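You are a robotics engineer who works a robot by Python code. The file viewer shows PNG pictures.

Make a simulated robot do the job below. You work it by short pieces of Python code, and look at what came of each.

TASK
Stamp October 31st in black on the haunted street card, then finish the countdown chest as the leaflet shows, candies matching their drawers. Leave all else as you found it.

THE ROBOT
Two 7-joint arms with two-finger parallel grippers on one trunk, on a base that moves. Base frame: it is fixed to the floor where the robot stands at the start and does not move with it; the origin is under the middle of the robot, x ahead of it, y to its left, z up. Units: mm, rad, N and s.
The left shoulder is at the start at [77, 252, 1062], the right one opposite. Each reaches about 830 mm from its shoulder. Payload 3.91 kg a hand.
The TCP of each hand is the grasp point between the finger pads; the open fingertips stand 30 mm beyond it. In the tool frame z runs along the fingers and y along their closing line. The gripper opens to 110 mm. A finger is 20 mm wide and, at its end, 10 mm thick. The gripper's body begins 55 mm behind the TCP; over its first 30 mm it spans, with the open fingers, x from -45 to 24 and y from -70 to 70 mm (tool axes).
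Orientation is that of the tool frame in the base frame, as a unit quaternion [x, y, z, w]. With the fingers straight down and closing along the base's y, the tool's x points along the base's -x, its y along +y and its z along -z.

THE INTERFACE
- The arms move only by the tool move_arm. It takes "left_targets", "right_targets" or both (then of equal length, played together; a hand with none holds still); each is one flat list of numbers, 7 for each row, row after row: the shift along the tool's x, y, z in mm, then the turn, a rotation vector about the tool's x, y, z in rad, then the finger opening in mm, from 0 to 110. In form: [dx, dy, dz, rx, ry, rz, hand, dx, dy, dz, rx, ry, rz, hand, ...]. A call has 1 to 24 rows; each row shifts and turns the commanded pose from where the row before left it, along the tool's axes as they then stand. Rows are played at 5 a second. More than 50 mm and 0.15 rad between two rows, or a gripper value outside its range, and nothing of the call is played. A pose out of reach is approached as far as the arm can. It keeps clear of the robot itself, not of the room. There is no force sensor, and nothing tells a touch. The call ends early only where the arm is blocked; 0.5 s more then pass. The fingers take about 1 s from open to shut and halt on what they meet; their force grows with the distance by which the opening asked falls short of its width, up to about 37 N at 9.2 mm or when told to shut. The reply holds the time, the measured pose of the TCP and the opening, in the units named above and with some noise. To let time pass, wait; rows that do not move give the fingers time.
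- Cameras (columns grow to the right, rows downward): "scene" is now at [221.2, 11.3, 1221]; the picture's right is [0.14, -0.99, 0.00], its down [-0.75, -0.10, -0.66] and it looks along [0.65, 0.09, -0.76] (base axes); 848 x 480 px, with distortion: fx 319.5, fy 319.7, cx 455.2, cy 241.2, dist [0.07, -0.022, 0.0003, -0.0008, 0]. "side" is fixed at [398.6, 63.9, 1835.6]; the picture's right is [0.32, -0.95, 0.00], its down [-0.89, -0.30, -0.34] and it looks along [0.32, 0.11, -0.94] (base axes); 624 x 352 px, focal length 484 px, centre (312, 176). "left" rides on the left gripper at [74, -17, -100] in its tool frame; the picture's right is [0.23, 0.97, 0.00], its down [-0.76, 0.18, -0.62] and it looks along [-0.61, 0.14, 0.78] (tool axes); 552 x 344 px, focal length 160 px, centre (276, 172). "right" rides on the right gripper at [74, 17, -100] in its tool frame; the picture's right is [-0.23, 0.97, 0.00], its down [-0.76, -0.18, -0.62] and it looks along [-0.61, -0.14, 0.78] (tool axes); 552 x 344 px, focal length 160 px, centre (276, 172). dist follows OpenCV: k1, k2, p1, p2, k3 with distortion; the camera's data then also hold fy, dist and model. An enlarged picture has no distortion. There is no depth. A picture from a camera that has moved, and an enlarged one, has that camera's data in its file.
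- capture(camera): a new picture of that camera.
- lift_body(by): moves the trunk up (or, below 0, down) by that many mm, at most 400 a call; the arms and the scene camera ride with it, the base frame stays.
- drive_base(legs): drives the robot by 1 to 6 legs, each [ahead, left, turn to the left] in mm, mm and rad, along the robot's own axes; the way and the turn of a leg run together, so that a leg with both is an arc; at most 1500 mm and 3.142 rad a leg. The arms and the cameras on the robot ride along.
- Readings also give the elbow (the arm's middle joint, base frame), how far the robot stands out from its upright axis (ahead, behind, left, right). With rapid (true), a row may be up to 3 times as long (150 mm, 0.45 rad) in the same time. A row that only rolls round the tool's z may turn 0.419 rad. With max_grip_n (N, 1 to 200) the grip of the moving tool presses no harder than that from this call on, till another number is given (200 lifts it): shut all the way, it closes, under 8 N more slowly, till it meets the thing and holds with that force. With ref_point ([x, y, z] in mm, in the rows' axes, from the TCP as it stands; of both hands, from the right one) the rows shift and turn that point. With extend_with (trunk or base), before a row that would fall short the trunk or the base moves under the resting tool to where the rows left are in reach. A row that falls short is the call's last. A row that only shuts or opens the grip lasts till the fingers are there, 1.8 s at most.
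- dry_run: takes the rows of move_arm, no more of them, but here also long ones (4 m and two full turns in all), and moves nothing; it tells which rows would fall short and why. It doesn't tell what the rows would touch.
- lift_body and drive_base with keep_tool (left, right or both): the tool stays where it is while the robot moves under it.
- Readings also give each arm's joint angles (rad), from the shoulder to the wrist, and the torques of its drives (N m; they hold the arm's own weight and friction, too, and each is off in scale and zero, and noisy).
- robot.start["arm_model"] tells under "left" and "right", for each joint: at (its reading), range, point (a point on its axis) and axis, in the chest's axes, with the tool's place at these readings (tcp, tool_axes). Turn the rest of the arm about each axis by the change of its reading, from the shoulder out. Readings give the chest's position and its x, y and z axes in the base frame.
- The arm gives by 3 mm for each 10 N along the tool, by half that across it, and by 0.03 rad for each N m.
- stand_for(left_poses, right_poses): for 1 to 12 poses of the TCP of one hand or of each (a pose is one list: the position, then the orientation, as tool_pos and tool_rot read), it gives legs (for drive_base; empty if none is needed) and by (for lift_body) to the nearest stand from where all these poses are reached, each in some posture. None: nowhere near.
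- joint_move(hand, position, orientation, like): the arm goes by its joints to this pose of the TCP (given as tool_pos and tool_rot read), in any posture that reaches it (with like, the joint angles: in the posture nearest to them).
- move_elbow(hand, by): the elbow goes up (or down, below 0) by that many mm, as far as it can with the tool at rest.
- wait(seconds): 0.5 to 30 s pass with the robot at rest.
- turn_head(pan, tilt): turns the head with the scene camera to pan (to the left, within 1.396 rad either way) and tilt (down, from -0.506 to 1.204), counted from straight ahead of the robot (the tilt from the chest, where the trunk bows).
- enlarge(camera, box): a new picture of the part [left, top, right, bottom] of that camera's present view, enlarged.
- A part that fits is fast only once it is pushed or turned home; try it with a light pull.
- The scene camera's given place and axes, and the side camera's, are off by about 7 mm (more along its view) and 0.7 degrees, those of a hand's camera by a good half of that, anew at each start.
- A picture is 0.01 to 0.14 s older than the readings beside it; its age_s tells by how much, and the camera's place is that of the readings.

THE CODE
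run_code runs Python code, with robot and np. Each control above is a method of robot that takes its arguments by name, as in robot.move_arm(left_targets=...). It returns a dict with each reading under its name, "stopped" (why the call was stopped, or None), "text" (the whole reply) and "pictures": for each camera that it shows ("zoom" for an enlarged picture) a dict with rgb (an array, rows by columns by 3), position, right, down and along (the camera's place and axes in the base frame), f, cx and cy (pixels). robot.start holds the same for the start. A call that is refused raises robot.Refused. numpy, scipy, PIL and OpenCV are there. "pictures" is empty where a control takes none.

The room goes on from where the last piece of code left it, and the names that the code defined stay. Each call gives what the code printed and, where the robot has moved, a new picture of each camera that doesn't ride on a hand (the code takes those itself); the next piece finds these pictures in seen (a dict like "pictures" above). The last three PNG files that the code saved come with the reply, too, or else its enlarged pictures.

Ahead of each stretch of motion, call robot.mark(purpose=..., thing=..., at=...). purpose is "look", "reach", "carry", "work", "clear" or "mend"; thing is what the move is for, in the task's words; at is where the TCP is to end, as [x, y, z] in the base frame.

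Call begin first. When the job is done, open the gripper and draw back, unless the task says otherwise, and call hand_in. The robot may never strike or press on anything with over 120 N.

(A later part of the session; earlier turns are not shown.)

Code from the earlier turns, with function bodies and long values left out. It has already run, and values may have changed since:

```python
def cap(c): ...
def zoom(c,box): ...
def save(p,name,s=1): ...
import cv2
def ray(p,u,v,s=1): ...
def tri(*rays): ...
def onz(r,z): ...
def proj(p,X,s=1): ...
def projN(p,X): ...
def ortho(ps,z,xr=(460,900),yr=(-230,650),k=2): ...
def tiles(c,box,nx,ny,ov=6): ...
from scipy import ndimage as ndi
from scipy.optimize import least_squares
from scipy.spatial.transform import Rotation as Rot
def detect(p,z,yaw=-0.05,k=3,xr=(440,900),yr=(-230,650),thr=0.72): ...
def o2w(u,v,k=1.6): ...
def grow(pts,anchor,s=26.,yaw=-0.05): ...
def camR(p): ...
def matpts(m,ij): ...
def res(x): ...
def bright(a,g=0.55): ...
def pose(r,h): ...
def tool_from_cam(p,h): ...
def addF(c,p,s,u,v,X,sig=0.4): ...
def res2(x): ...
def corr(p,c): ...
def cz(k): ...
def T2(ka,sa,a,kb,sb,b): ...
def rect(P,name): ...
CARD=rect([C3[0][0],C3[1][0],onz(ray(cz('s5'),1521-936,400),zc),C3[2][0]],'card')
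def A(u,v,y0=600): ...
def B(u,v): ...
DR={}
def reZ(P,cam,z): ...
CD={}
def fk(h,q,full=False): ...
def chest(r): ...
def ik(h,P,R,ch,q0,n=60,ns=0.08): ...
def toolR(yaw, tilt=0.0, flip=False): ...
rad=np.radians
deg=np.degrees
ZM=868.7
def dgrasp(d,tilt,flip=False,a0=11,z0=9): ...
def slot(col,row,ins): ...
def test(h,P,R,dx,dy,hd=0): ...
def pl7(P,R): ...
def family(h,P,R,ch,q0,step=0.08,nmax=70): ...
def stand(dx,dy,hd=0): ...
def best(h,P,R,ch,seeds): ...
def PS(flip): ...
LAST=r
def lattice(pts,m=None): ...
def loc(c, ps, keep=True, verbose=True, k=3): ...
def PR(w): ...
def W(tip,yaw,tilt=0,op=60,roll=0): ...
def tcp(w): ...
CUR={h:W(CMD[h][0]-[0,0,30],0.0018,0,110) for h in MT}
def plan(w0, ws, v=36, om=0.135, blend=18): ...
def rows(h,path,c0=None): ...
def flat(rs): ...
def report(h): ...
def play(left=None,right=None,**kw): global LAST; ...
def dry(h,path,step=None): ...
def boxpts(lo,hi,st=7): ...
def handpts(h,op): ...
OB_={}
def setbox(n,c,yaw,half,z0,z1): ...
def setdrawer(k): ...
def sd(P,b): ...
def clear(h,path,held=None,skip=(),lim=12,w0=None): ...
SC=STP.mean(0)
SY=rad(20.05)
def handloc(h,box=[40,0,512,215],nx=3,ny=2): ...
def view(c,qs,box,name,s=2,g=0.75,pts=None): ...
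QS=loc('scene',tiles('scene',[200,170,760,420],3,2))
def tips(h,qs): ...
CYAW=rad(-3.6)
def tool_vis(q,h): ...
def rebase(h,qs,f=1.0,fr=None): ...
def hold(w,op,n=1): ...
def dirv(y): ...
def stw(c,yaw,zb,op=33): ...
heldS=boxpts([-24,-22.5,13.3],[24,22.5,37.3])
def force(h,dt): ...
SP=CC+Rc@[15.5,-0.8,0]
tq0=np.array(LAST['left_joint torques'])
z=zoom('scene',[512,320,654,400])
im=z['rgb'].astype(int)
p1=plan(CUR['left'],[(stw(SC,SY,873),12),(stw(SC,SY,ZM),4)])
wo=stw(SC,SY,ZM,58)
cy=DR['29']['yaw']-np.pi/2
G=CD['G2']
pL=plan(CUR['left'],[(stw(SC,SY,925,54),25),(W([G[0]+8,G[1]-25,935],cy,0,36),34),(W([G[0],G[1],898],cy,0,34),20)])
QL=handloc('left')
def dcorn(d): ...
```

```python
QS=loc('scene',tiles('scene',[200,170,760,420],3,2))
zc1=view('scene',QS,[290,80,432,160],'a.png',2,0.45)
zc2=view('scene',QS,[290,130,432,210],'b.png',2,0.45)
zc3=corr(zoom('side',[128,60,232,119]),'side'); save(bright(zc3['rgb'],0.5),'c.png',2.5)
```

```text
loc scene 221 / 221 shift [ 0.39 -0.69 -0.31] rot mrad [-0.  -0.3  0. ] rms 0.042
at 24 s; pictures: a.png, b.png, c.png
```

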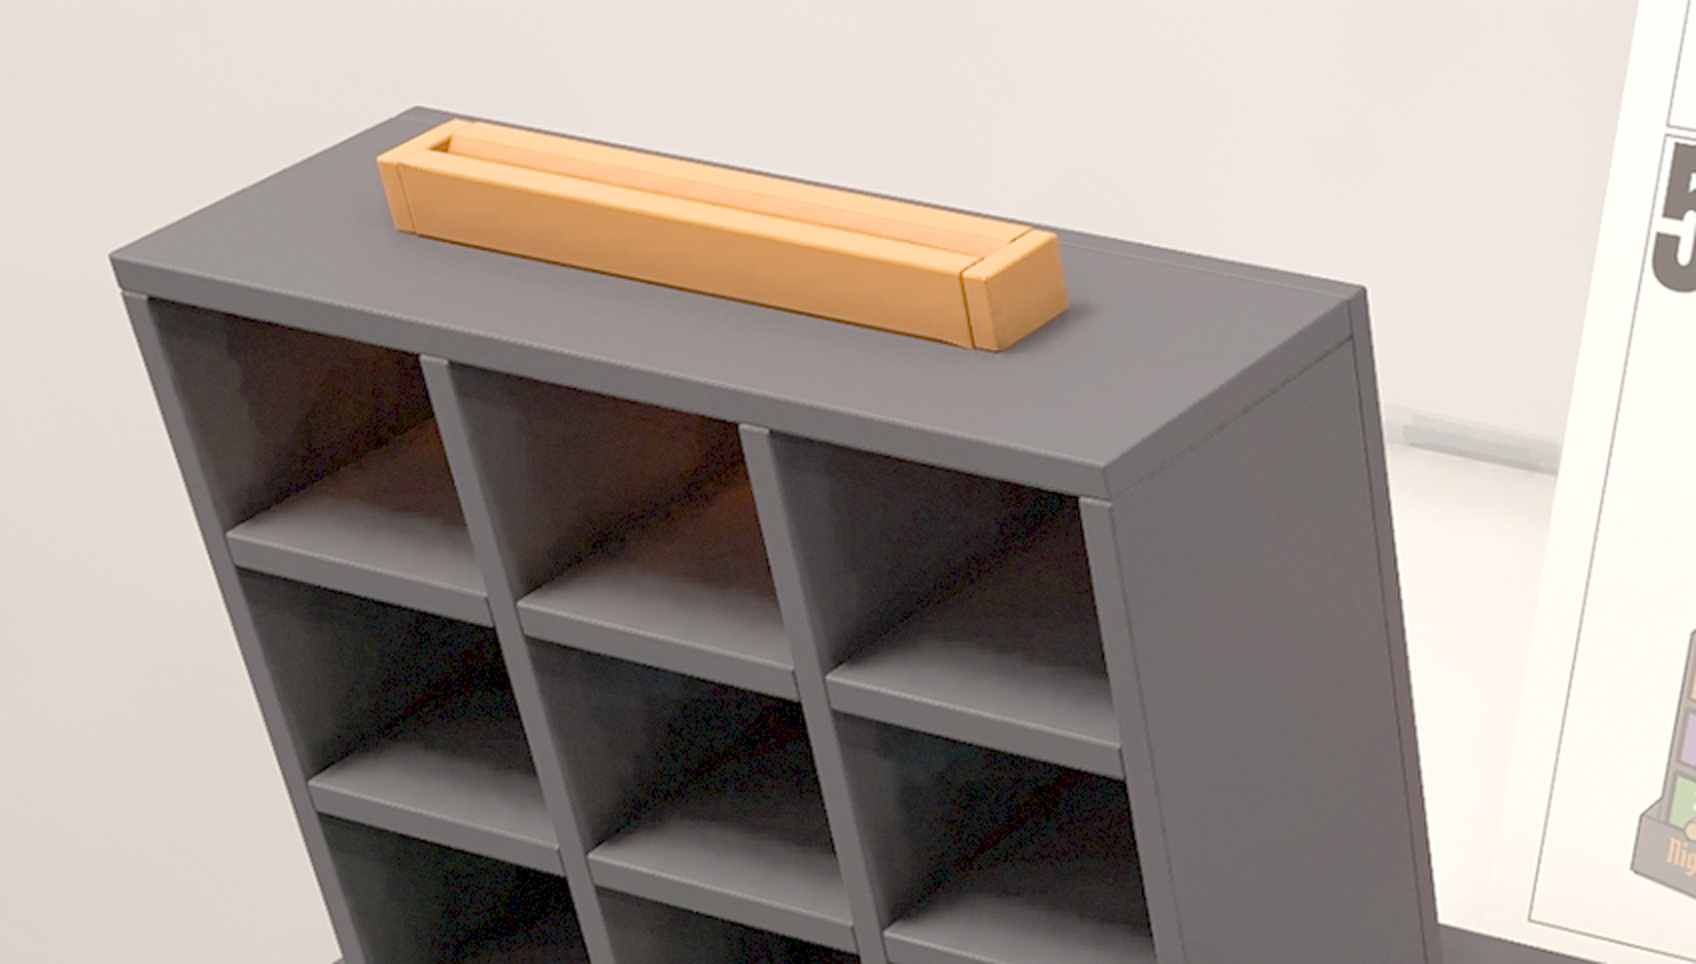

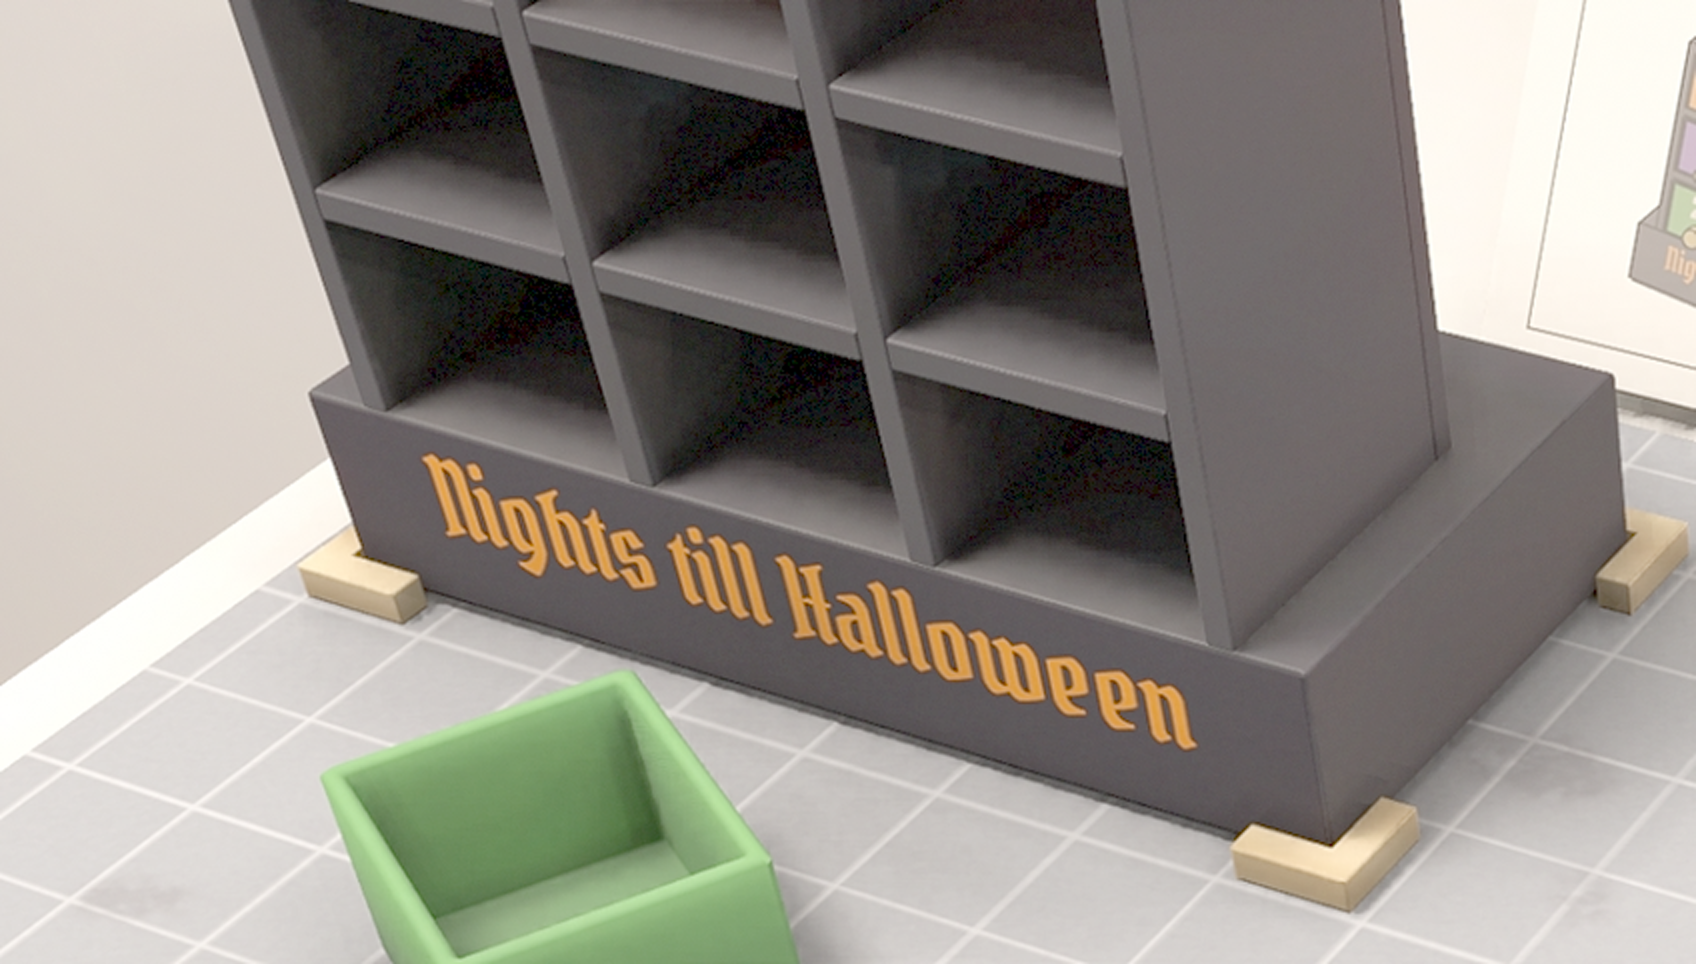

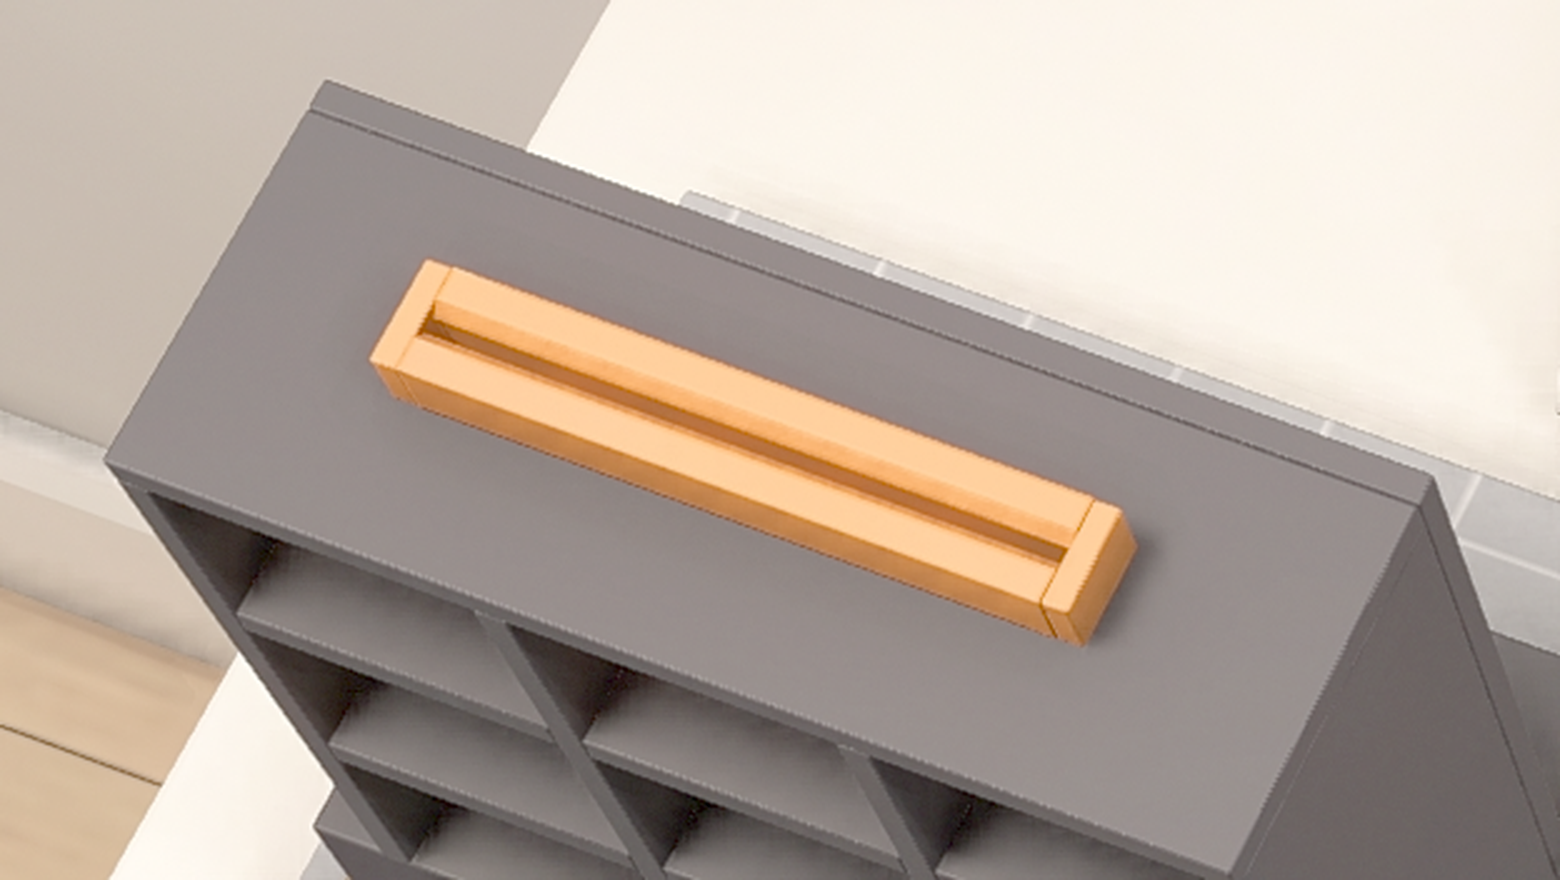

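```python
def cw(x,a,b,z): return np.r_[x[0]+a*np.cos(x[2])-b*np.sin(x[2]),x[1]+a*np.sin(x[2])+b*np.cos(x[2]),z]
def cell(x,c,r,side,top):
    w,h,t,z0=x[3:7]; return cw(x,0,(1-c)*(w+t)+side*w/2,z0+r*(h+t)+top*h)
def topc(x,back,side): w,h,t,z0,D=x[3:8]; return cw(x,back*D,side*(1.5*w+2*t),z0+3*(h+t))
def holc(x,back,side): return cw(x,x[8]+(back-0.5)*x[9],side*x[10]/2,x[11])
ob=[]
def ad(z,s,f,args,uv): ob.append((ray(z,*uv,s),f,args))
for args,uv in [((0,1),(108,255)),((0,-1),(1104,467)),((1,-1),(1367,287)),((1,1),(418,105))]: ad(zc1,2,topc,args,uv)
for args,uv in [((0,1),(103,460)),((0,-1),(1232,877)),((1,-1),(1434,477)),((1,1),(326,79))]: ad(zc3,2.5,topc,args,uv)
for args,uv in [((0,1),(376,158)),((1,1),(457,119)),((1,-1),(1057,235)),((0,-1),(985,281))]: ad(zc1,2,holc,args,uv)
for args,uv in [((0,1),(369,359)),((1,1),(427,259)),((1,-1),(1122,508)),((0,-1),(1069,616))]: ad(zc3,2.5,holc,args,uv)
for z,s,r,side,top,uvs in [(zc1,2,2,1,0,[(227,536),(517,603),(827,678)]),(zc1,2,2,-1,0,[(488,597),(793,670),(1120,747)]),(zc1,2,2,1,1,[(147,296),(447,360),(769,430)]),(zc1,2,2,-1,1,[(420,354),(739,423),(1080,496)]),
  (zc1,2,1,1,0,[(308,783),(588,854),(884,934)]),(zc1,2,1,-1,1,[(492,626),(797,700),(1123,779)]),(zc2,2,0,1,0,[(387,410),(653,486),(936,567)]),(zc2,2,0,-1,0,[(628,479),(908,559),(1201,643)]),(zc2,2,0,-1,1,[(567,286),(861,361),(1169,443)]),
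  (zc3,2.5,2,1,0,[(238,614),(583,742),(940,873)]),(zc3,2.5,1,1,0,[(329,746),(665,871)])]:
    for c,uv in enumerate(uvs): ad(z,s,cell,(c,r,side,top),uv)
f=lambda x:np.concatenate([np.cross(fn(x,*a)-o,d) for (o,d),fn,a in ob])
s=least_squares(f,[723,459.7,-0.06,48,34,4.5,904.5,62,28,16,100,1031]); CH=s.x; print(CH,deg(CH[2]),np.abs(s.fun).max(),s.fun.std())
for uv in [(434,301),(413,336),(1077,531),(1056,568)]:
    X=onz(ray(zc3,*uv,2.5),CH[11]); print(Rot.from_euler('z',-CH[2]).apply(X-[CH[0],CH[1],0]))
# drawer 25's rim, for the height
for uv,uv2 in [((628,670),(541,486)),((321,776),(444,549))]: print(tri(ray(zc2,*uv,2),ray(cz('d3'),*uv2,2)))
```

```text
[ 722.67  460.06   -0.06   47.29   33.04    4.99  905.19   61.3    29.93   16.06   99.84 1029.3 ] -3.5375616819309847 0.7797246290749058 0.21775685313777693
[  32.78   46.41 1029.3 ]
[  27.22   46.53 1029.3 ]
[  33.11  -45.72 1029.3 ]
[  27.36  -45.57 1029.3 ]
(array([687.34, 463.31, 900.63]), [0.1, 0.1])
(array([651.41, 489.52, 899.22]), [0.4, 0.4])
at 24 s; pictures: none, as the robot has not moved
```

```python
CY=CH[2]; ca=dirv(CY)[:2]; CF=CH[:2].copy(); DH=31.2
def slot(col,row,ins,up=0.):
    return dict(c=cw(CH,ins-27.5,(1-col)*(CH[3]+CH[5]),0)[:2],yaw=CY,z=CH[6]+row*(CH[4]+CH[5])+up)
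def dcorn(d):
    a=dirv(d['yaw']);w=dirv(d['yaw']+np.pi/2); c=np.r_[d['c'],d.get('z',ZM)]
    return [c+a*i*27.5+w*j*22.5+[0,0,k] for i in(-1,1) for j in (-1,1) for k in (0,DH)]
heldC=boxpts([-10,-10,14],[10,10,34])
rebase('left',QL,0.8,0.5)
wg=W([G[0],G[1],ZM+4],cy,0,32)
play(left=plan(CUR['left'],[(wg,10)])+hold(wg,0),max_grip_n=10)
d=DR['29']
pL=plan(CUR['left'],[(W([G[0],G[1],918],cy,0,0),20),(W([*d['c'],918],cy,0,0),26),(W([*d['c'],906],cy,0,0),12)],blend=14)
clear('left',[np.r_[w[:6],20] for w in pL],heldC,w0=np.r_[wg[:6],20])
robot.mark(purpose='carry',thing='green candy',at=[*d['c'],ZM+42])
play(left=pL)
QL=handloc('left')
z1=view('left',QL,[170,70,400,214],'a.png',2.5,pts=dcorn(DR['29']))
```

```text
left t 26.6 tcp [522.5 487.7 903.9] err [-2.1 -1.5  1.2] rot err mrad [0. 2. 1.] open 20.2 q [ 2.18  1.43 -1.51  2.03 -1.52  1.66 -2.66] chest z 1071.2 stopped None
rows 7 near: {('fing', 'mat'): (10.1, 0), ('held', 'mat'): (6.1, 0), ('held', '29'): (1.3, 6), ('fing', '29'): (5.3, 6)}
left t 28.4 tcp [502.7 394.1 937.4] err [-1.4 -2.2  1.4] rot err mrad [0. 2. 1.] open 20.1 q [ 2.23  1.28 -1.46  2.21 -1.42  1.72 -2.32] chest z 1074.7 stopped None
loc left 64 / 64 shift [0.56 0.34 1.26] rot mrad [-1.6  0.8 -1.2] rms 0.039
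 vis tcp [504.58 395.13 937.4 ] vis-cmd [ 0.5 -1.2  1.4] rot mrad [-0.6 -0.7  1.7]
at 28 s; pictures: scene, side, a.png
```

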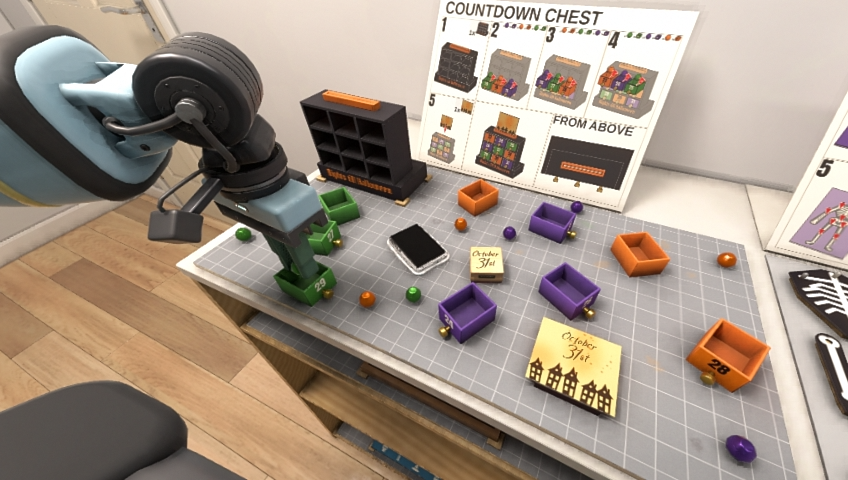

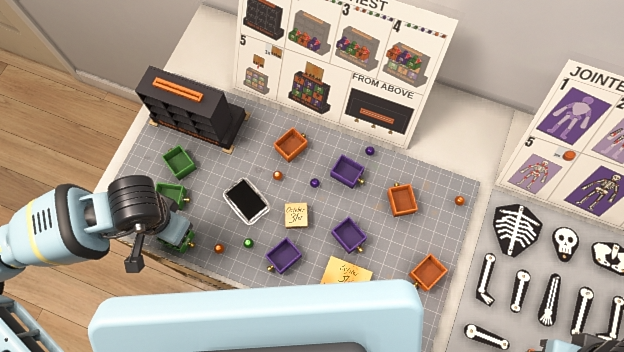

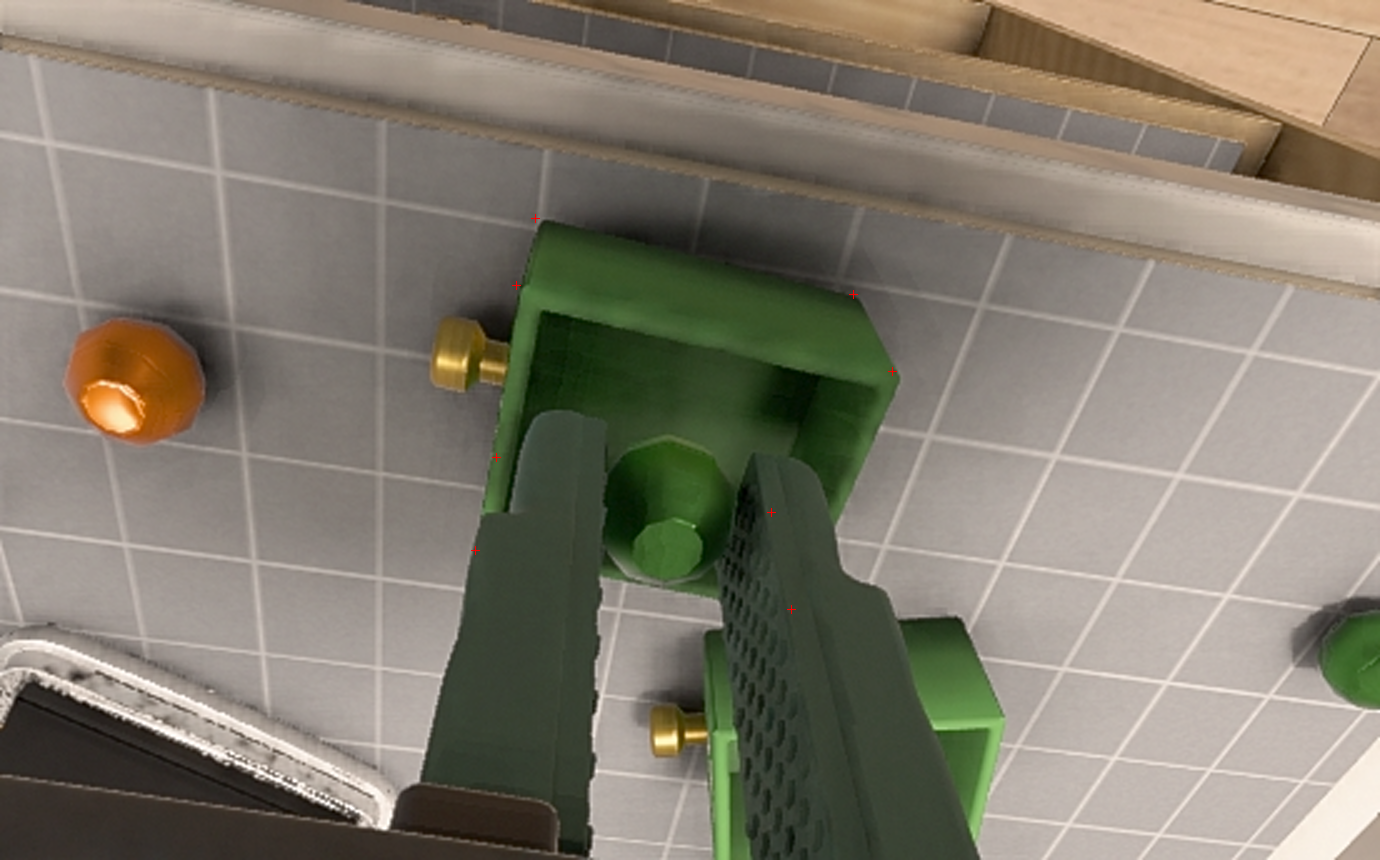

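```python
DR['29']['c']=DR['29']['c']+0.7*dirv(DR['29']['yaw'])[:2]; setdrawer('29'); d=DR['29']
rebase('left',QL,0.8,0.5)
wr=W([*d['c'],ZM+12],cy,0,0)
play(left=plan(CUR['left'],[(wr,9)])+hold(wr,24,2))
TILT=rad(25); A0=11; Z0=8.5
def dw(d,tilt=None,op=58,back=0,up=0,a0=None,z0=None):
    tilt=TILT if tilt is None else tilt; a0=A0 if a0 is None else a0; z0=Z0 if z0 is None else z0
    tip=np.r_[d['c'],d.get('z',ZM)]+dirv(d['yaw'])*(a0-27.5)+[0,0,z0+up]-back*toolR(d['yaw'],tilt)[:,2]
    return W(tip,d['yaw'],tilt,op)
def mix(a,b,t,tip=None,op=None):
    w=np.array(a)*(1-t)+np.array(b)*t
    if tip is not None: w[:3]=tip
    if op is not None: w[6]=op
    return w
def out_and_round(h,d,tilt=None,**k):
    w0=CUR[h]; pre=dw(d,tilt,back=22,**k); w1=w0.copy(); w1[2]=908
    mid=mix(w1,pre,0.8,np.r_[(0.25*w0[:2]+0.75*pre[:2]),918],58)
    return plan(w0,[(w1,14),(mid,20),(pre,12)],blend=8)
pL=out_and_round('left',d)
clear('left',pL[2:],w0=pL[1]); dry('left',pL)
robot.mark(purpose='reach',thing='drawer 29',at=list(tcp(dw(d))[0]))
play(left=pL)
QL=handloc('left')
z1=view('left',QL,[150,50,430,225],'a.png',2.5,pts=dcorn(d))
```

```text
left t 29.5 tcp [502.8 396.2 911.4] err [-1.4 -0.8  0.7] rot err mrad [0. 0. 1.] open 24.1 q [ 2.24  1.29 -1.55  2.22 -1.47  1.65 -2.33] chest z 1072.5 stopped None
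rows 12 near: {('fing', '29'): (5.3, 0)}
every row is in reach
left t 33.0 tcp [496.7 359.7 924.9] err [-2.8  0.9  0.6] rot err mrad [ 4.  3. -0.] open 57.5 q [ 2.46  0.96 -1.81  2.31 -1.57  1.88 -0.39] chest z 1072.0 stopped None
loc left 37 / 38 shift [ 0.63 -1.71  0.6 ] rot mrad [ 0.3  0.4 -0.1] rms 0.042
 vis tcp [498.83 359.06 925.48] vis-cmd [-0.7   0.23  1.15] rot mrad [ 5.6  1.9 -0.3]
at 33 s; pictures: scene, side, a.png
```

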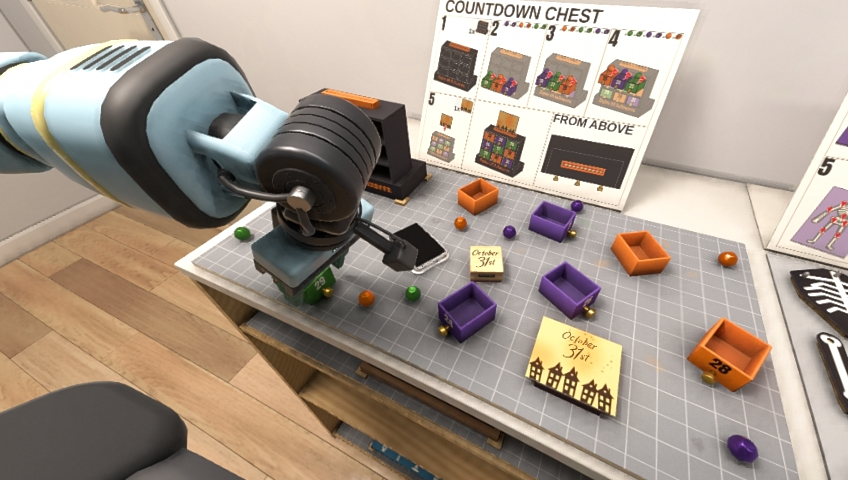

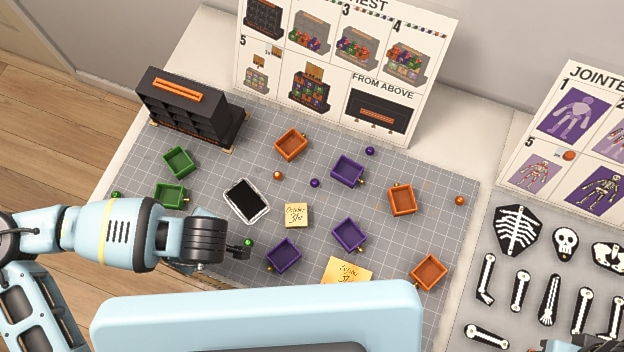

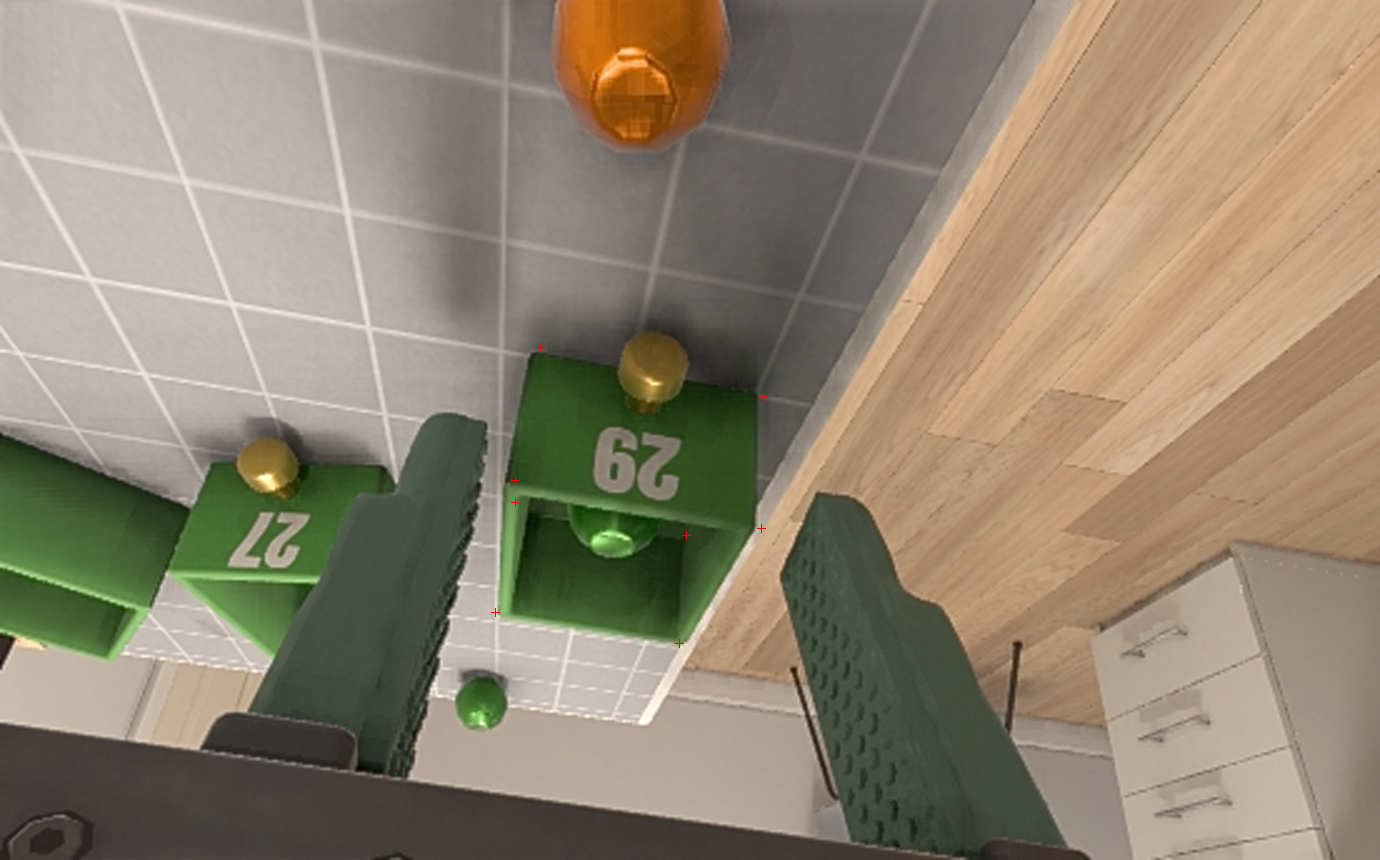

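```python
rebase('left',QL,0.8,0.5)
d['yaw']+=rad(1.5); d['c']=d['c']+[0.3,0.3]
wg=dw(d)
play(left=plan(CUR['left'],[(wg,9)])+hold(wg,0),max_grip_n=18)
QL=handloc('left')
def inhand(h,qs,d):
    # drawer frame in the tool frame: centred and squared by the pads, level and on the mat
    p,R=tool_vis(qs[0],h); y=R[:,1]; a=np.cross(y,[0,0,1]); a/=np.linalg.norm(a); u=np.cross(a,y)
    c=np.r_[d['c'],d.get('z',ZM)]; t=R.T@(c-p); t[1]=0
    return t,R.T@np.stack([a,y,u],1)
IH=inhand('left',QL,d); print(IH)
def heldcorn(h,qs,IH):
    p,R=tool_vis(qs[0],h); return [p+R@(IH[0]+IH[1]@[i*27.5,j*22.5,k]) for i in(-1,1) for j in (-1,1) for k in (0,DH)]
BOXH=[215,115,345,215]
zg=view('left',QL,BOXH,'a.png',2.5,0.6,pts=heldcorn('left',QL,IH))
```

```text
left t 35.0 tcp [499.3 367.6 905.2] err [-2.4 -0.7  0.8] rot err mrad [-1. -0. -2.] open 45.5 q [ 2.48  0.98 -1.9   2.31 -1.62  1.81 -0.39] chest z 1072.8 stopped None
loc left 30 / 30 shift [ 1.99 -1.52 -0.55] rot mrad [-0.   0.9  1.1] rms 0.037
 vis tcp [502.25 368.24 904.43] vis-cmd [ 0.54 -0.04  0.04] rot mrad [-0.7  0.5 -2.8]
(array([-11.36,   0.  ,  44.7 ]), array([[-0.91,  0.  , -0.42],
       [-0.  ,  1.  ,  0.  ],
       [ 0.42, -0.  , -0.91]]))
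at 35 s; pictures: scene, side, a.png
```

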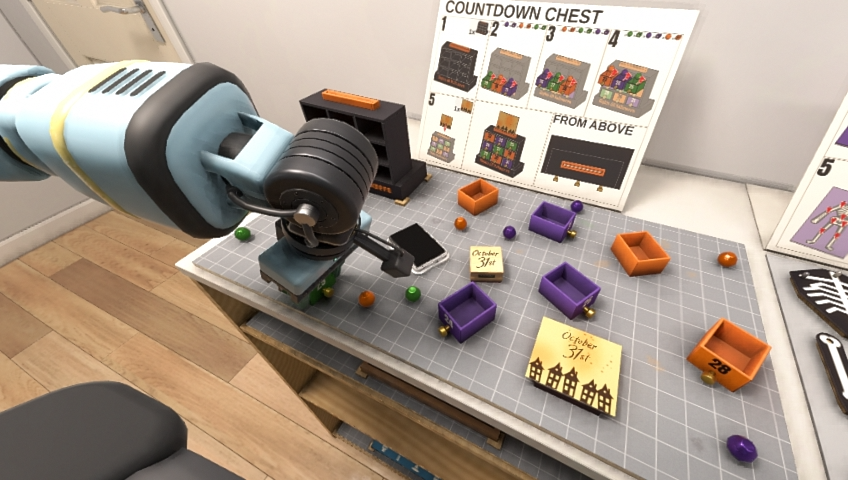

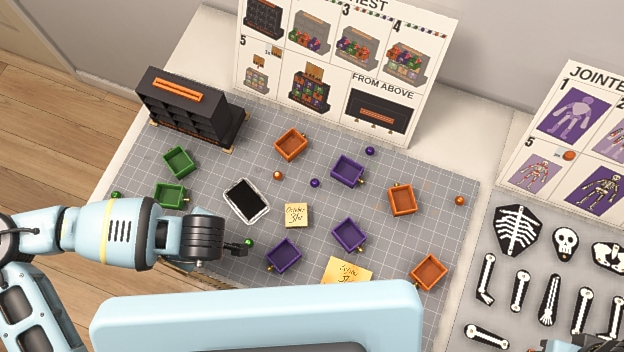

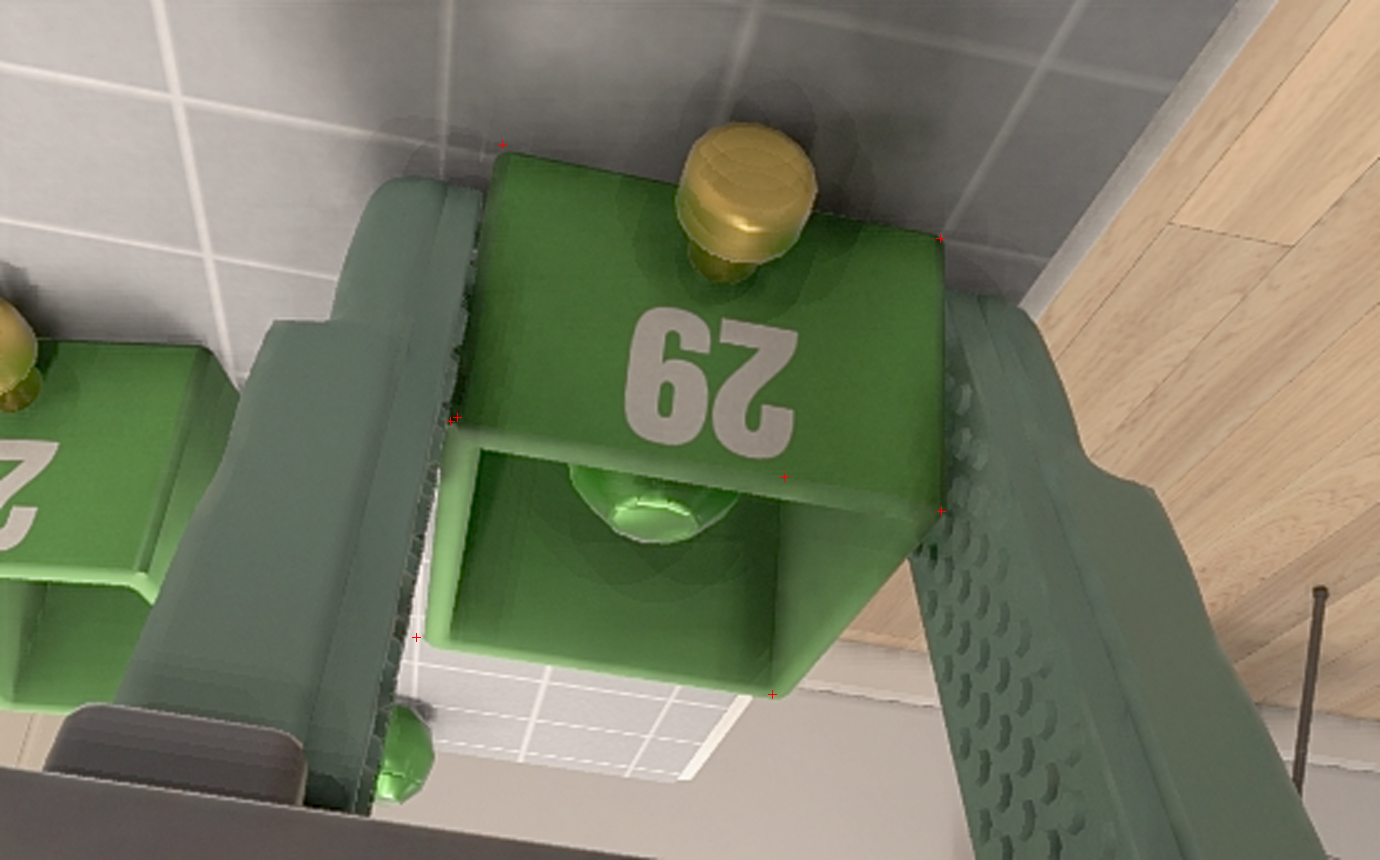

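```python
def wfor(d,IH,op=0):
    # hand pose that puts the held drawer at d
    Rd=Rot.from_euler('z',d['yaw']).as_matrix(); R=Rd@IH[1].T; p=np.r_[d['c'],d['z']]-R@IH[0]
    y=R[:,1]; 
    f=lambda v:Rot.from_matrix(PR(np.r_[0,0,0,v,0])[1]@R.T).as_rotvec()
    v=least_squares(f,[d['yaw'],0.4,0]).x
    return np.r_[p+30*R[:,2],v,op]
def heldD(IH): return np.concatenate([boxpts([-27.5,-22.5,0],[27.5,22.5,DH]),boxpts([-42,-6,2],[-28,6,14])])@IH[1].T+IH[0]
def up(w,dz): w=np.array(w); w[2]+=dz; return w
def opn(path,op): return [np.r_[w[:6],op] for w in path]
del OB_['29'],OB_['29k']
w0=CUR['left']; wA=wfor(slot(0,0,-45,6),IH); wB=wfor(slot(0,0,-30,1),IH); wC=wfor(slot(0,0,-6,1),IH)
pL=plan(w0,[(up(w0,46),18),(wA,30),(wB,12),(wC,9)],blend=14)
clear('left',opn(pL,45),heldD(IH),w0=opn([w0],45)[0]); dry('left',pL)
robot.mark(purpose='carry',thing='drawer 29',at=list(tcp(wfor(slot(0,0,31,1),IH))[0]))
play(left=pL)
QL=handloc('left')
def cellc(c,r): return [cell(CH,c,r,s,t) for s in (-1,1) for t in (0,1)]
zg=view('left',QL,BOXH,'a.png',2.5,0.5,pts=heldcorn('left',QL,IH)+cellc(0,0))
QS=loc('scene',tiles('scene',[300,170,760,420],3,2))
zs=view('scene',QS,[265,130,407,210],'b.png',2,0.5,pts=heldcorn('left',QL,IH)+cellc(0,0))
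```

```text
rows 18 near: {('fing', 'mat'): (10.0, 0), ('held', 'mat'): (5.6, 0), ('held', '27'): (11.4, 10), ('held', '25'): (7.7, 16), ('fing', '25'): (9.8, 15), ('held', 'chest'): (6.5, 17), ('held', 'cbase'): (6.7, 17)}
every row is in reach
left t 39.1 tcp [661.  514.6 941.8] err [-2.4 -1.5 -0.1] rot err mrad [ 0. -6.  4.] open 45.7 q [ 2.47  1.3  -1.83  1.75 -1.64  1.21 -2.73] chest z 1074.7 stopped None
loc left 33 / 33 shift [0.99 0.71 0.65] rot mrad [0.9 0.2 1.9] rms 0.043
 vis tcp [663.37 515.83 940.63] vis-cmd [ 0.02 -0.28 -1.3 ] rot mrad [-2.5 -7.5  1.9]
loc scene 257 / 259 shift [ 0.53 -0.5  -0.31] rot mrad [-0.2 -0.1  0. ] rms 0.041
at 39 s; pictures: scene, side, a.png, b.png
```

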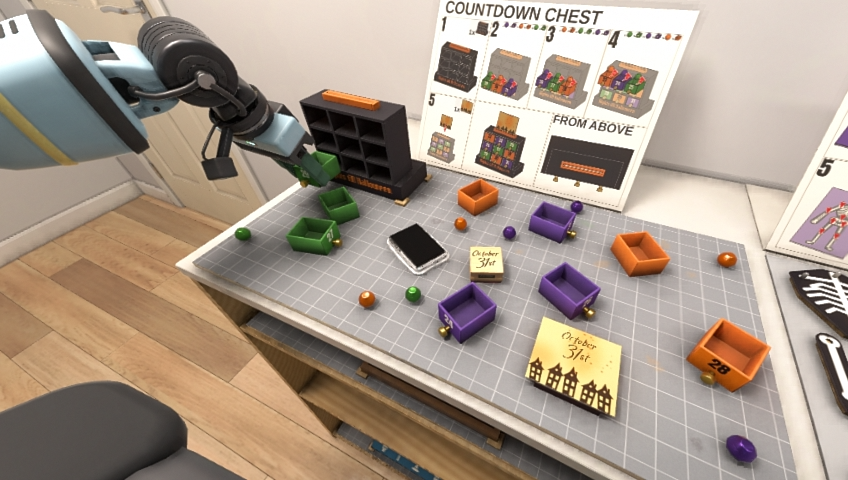

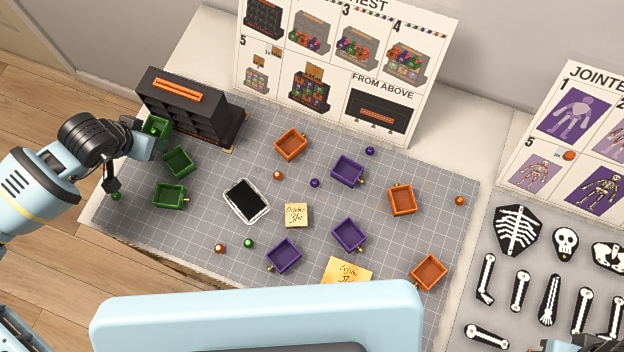

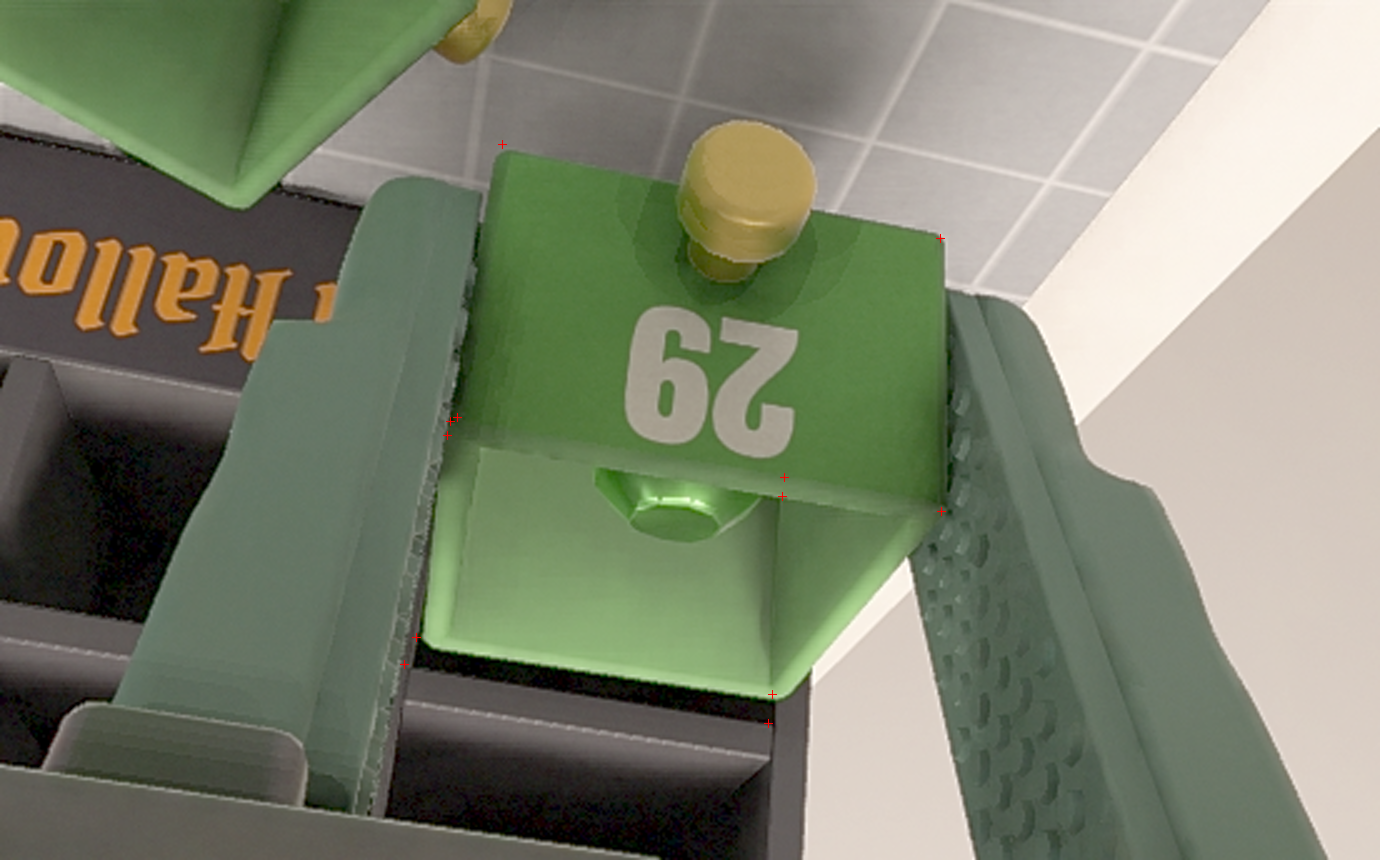

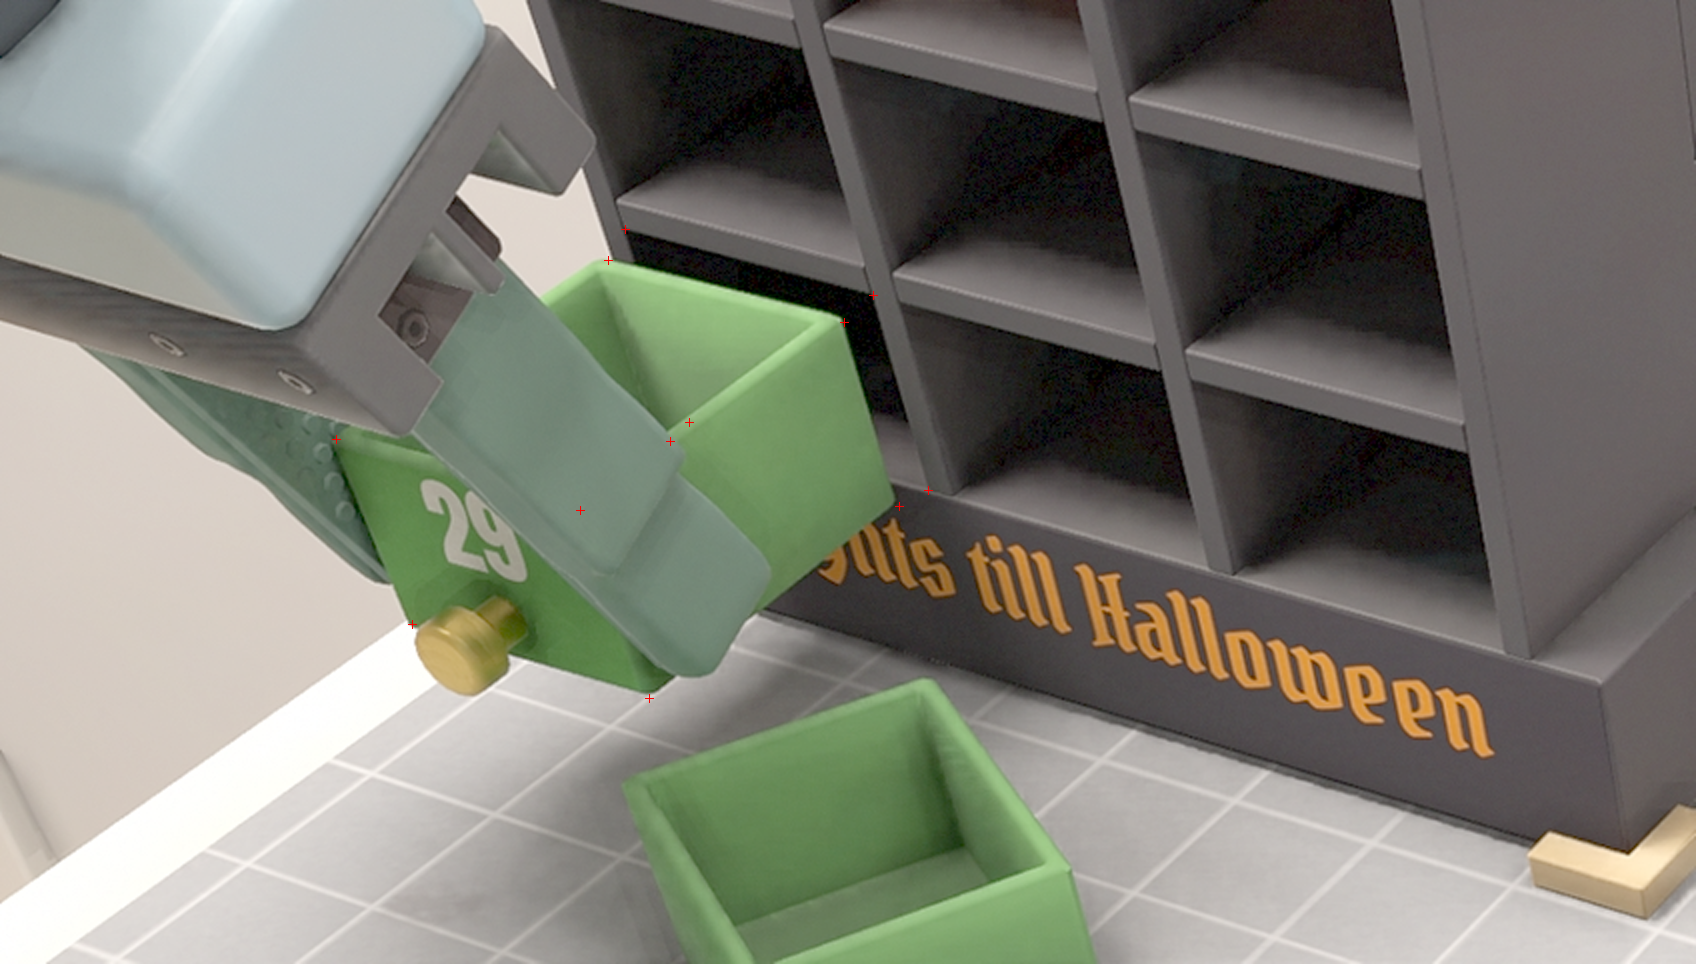

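```python
COL={'g':np.array([70,140,45.]),'o':np.array([225,115,40.]),'p':np.array([95,50,150.])}
DCOL={'29':'g','27':'g','25':'g','31':'p','26':'p','24':'p','28':'o','OA':'o','OB':'o'}
def raybox(o,X,lo,hi):
    d=X-o
    with np.errstate(divide='ignore',invalid='ignore'):
        t1=(lo-o)/d;t2=(hi-o)/d
    a=np.minimum(t1,t2).max(-1);b=np.maximum(t1,t2).min(-1); return (a<b)&(a<0.995)&(b>0)
def occl(o,X,tool,op,m=0.8):
    if tool is None: return np.zeros(len(X),bool)
    p,R=tool; o=R.T@(o-p); X=(X-p)@R; h=op/2; hit=raybox(o,X,np.array([-26,-60,-140.]),np.array([25,60,-53.]))
    for s in (1,-1):
        for lo,hi in (([-10-m,h+0.5,0],[10+m,h+11+m,30+m]),([-12,h+0.5,-60],[12,h+16,2])):
            lo=np.array(lo,float);hi=np.array(hi,float)
            if s<0: lo[1],hi[1]=-hi[1],-lo[1]
            hit|=raybox(o,X,lo,hi)
    return hit
DIM=np.array([55.,45.,31.,0.9])
def fitdrawer(pics,c,R,col,tool=None,op=45,prior=(1.5,1,1,0.006,0.03,0.04),free=False,show=None,iters=(2.5,1.5,1.0)):
    u=COL[col]-COL[col].mean(); u/=np.linalg.norm(u); x=np.zeros(10)
    def geo(x):
        L,Wd,H,r=DIM+x[6:]; return c+R@x[:3],R@Rot.from_rotvec(x[3:6]).as_matrix(),np.array([-L/2+r,-Wd/2+r,r]),np.array([L/2-r,Wd/2-r,H-r]),r
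    for rng in iters:
        cc,RR,lo,hi,r=geo(x); obs=[]
        for pi,z in enumerate(pics):
            ch=(z['rgb'].astype(np.float32)@u.astype(np.float32)); ch=cv2.GaussianBlur(ch,(0,0),0.8); o=z['position']; ol=RR.T@(o-cc)
            for ax in range(3):
                i,j=[k for k in range(3) if k!=ax]
                for si in (0,1):
                    for sj in (0,1):
                        vi=(ol[i]>hi[i]) if si else (ol[i]<lo[i]); vj=(ol[j]>hi[j]) if sj else (ol[j]<lo[j])
                        if vi==vj: continue
                        ts=np.linspace(0.06,0.94,22); P=np.zeros((len(ts),3)); P[:,i]=hi[i] if si else lo[i]; P[:,j]=hi[j] if sj else lo[j]; P[:,ax]=lo[ax]+ts*(hi[ax]-lo[ax])
                        Pw=P@RR.T+cc; n=np.cross(Pw-o,RR[:,ax]); n/=np.linalg.norm(n,axis=1)[:,None]; sg=np.sign(n[0]@(Pw[0]-(cc+RR@[0,0,15]))); n*=sg
                        ok=~occl(o,Pw+n*r,tool,op)&~occl(o,Pw+n*(r-1.2),tool,op)
                        ss=np.arange(-rng-0.5,rng+0.5,0.05)
                        for t,pw,nn in zip(ts[ok],Pw[ok],n[ok]):
                            uv=projN(z,pw+nn*(r+ss)[:,None])
                            if uv.min()<2 or uv[:,0].max()>ch.shape[1]-3 or uv[:,1].max()>ch.shape[0]-3: continue
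                            pr=ndi.map_coordinates(ch,uv[:,::-1].T,order=1); g=pr[:-8]-pr[8:]; k=np.argmax(g)
                            if k in (0,len(g)-1) or g[k]<4 or pr[k:k+4].mean()<14 or pr[-4:].mean()>0.55*pr[:k+4].max(): continue
                            X=pw+nn*(r+ss[k+4]); obs.append((pi,ax,i,j,si,sj,sg,t,(X-o)/np.linalg.norm(X-o),X))
        def f(x):
            cc,RR,lo,hi,r=geo(x); out=[]
            for pi,ax,i,j,si,sj,sg,t,dv,X in obs:
                P=np.zeros(3);P[i]=hi[i] if si else lo[i];P[j]=hi[j] if sj else lo[j]; n=np.cross(dv,RR[:,ax]); n*=sg/np.linalg.norm(n)
                out.append((n@(X-cc-RR@P)-r)/0.25)
            return np.r_[out,x[:6]/np.array(prior),x[6:]/(0.5 if free else 1e-3)]
        s=least_squares(f,x,loss='cauchy',x_scale='jac'); x=s.x
    print('fit n',len(obs),[sum(o[0]==k for o in obs) for k in range(len(pics))],'med',round(np.median(np.abs(s.fun[:-10]))*0.25,2),'shift',x[:3],'rot deg',deg(x[3:6]),*((DIM+x[6:],) if free else ()))
    cc,RR,lo,hi,r=geo(x)
    if show:
        ims=[]
        for pi,z in enumerate(pics):
            im=cv2.resize(bright(z['rgb'],0.55),None,fx=1.6,fy=1.6,interpolation=cv2.INTER_CUBIC)
            for o_,e in zip(obs,s.fun):
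                if o_[0]==pi: cv2.circle(im,tuple(proj(z,o_[-1],1.6).round().astype(int)),1,(0,0,255) if abs(e)<1.5 else (255,0,0),-1)
            for P in z.get('pts',[]): cv2.drawMarker(im,tuple(proj(z,P,1.6).round().astype(int)),(255,255,0),cv2.MARKER_CROSS,9,1)
            ims.append(im)
        H=max(i.shape[0] for i in ims); save(np.concatenate([np.pad(i,((0,H-i.shape[0]),(0,0),(0,0))) for i in ims],1),show)
    return cc,RR
def relslot(cc,RR,col,row):
    s=slot(col,row,0); Rc_=Rot.from_euler('z',CY).as_matrix(); o=np.r_[s['c'],s['z']]+Rc_@[27.5,0,0]
    rear=Rc_.T@(cc+RR@[27.5,0,0]-o); front=Rc_.T@(cc+RR@[-27.5,0,0]-o)
    print('rear (in,left,up)',rear,'front',front,'roll,pitch,yaw deg',deg(Rot.from_matrix(Rc_.T@RR).as_rotvec())); return rear
tv=tool_vis(QL[0],'left')
cc,RR=fitdrawer([zg,zs],tv[0]+tv[1]@IH[0],tv[1]@IH[1],'g',tv,45.5,free=True,show='a.png'); relslot(cc,RR,0,0)
cc,RR=fitdrawer([zg],tv[0]+tv[1]@IH[0],tv[1]@IH[1],'g',tv,45.5); relslot(cc,RR,0,0)
cc,RR=fitdrawer([zs],tv[0]+tv[1]@IH[0],tv[1]@IH[1],'g',tv,45.5); relslot(cc,RR,0,0)
```

```text
fit n 191 [99, 92] med 0.05 shift [ 0.    0.51 -0.05] rot deg [-0.08 -0.2   1.14] [55.43 45.7  32.12  0.8 ]
rear (in,left,up) [-5.69  0.81  0.19] front [-60.68  -0.39  -0.43] roll,pitch,yaw deg [-0.21 -0.64  1.25]
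fit n 97 [97] med 0.05 shift [-2.22  0.19  1.91] rot deg [-0.05 -0.8   1.23]
rear (in,left,up) [-7.94  0.53  2.42] front [-62.91  -0.75   1.23] roll,pitch,yaw deg [-0.17 -1.24  1.34]
fit n 91 [91] med 0.06 shift [-4.68 -5.49  4.77] rot deg [ 0.37 -0.57  1.39]
rear (in,left,up) [-10.41  -5.07   5.16] front [-65.38  -6.51   4.18] roll,pitch,yaw deg [ 0.25 -1.01  1.5 ]
at 39 s; pictures: none, as the robot has not moved
```

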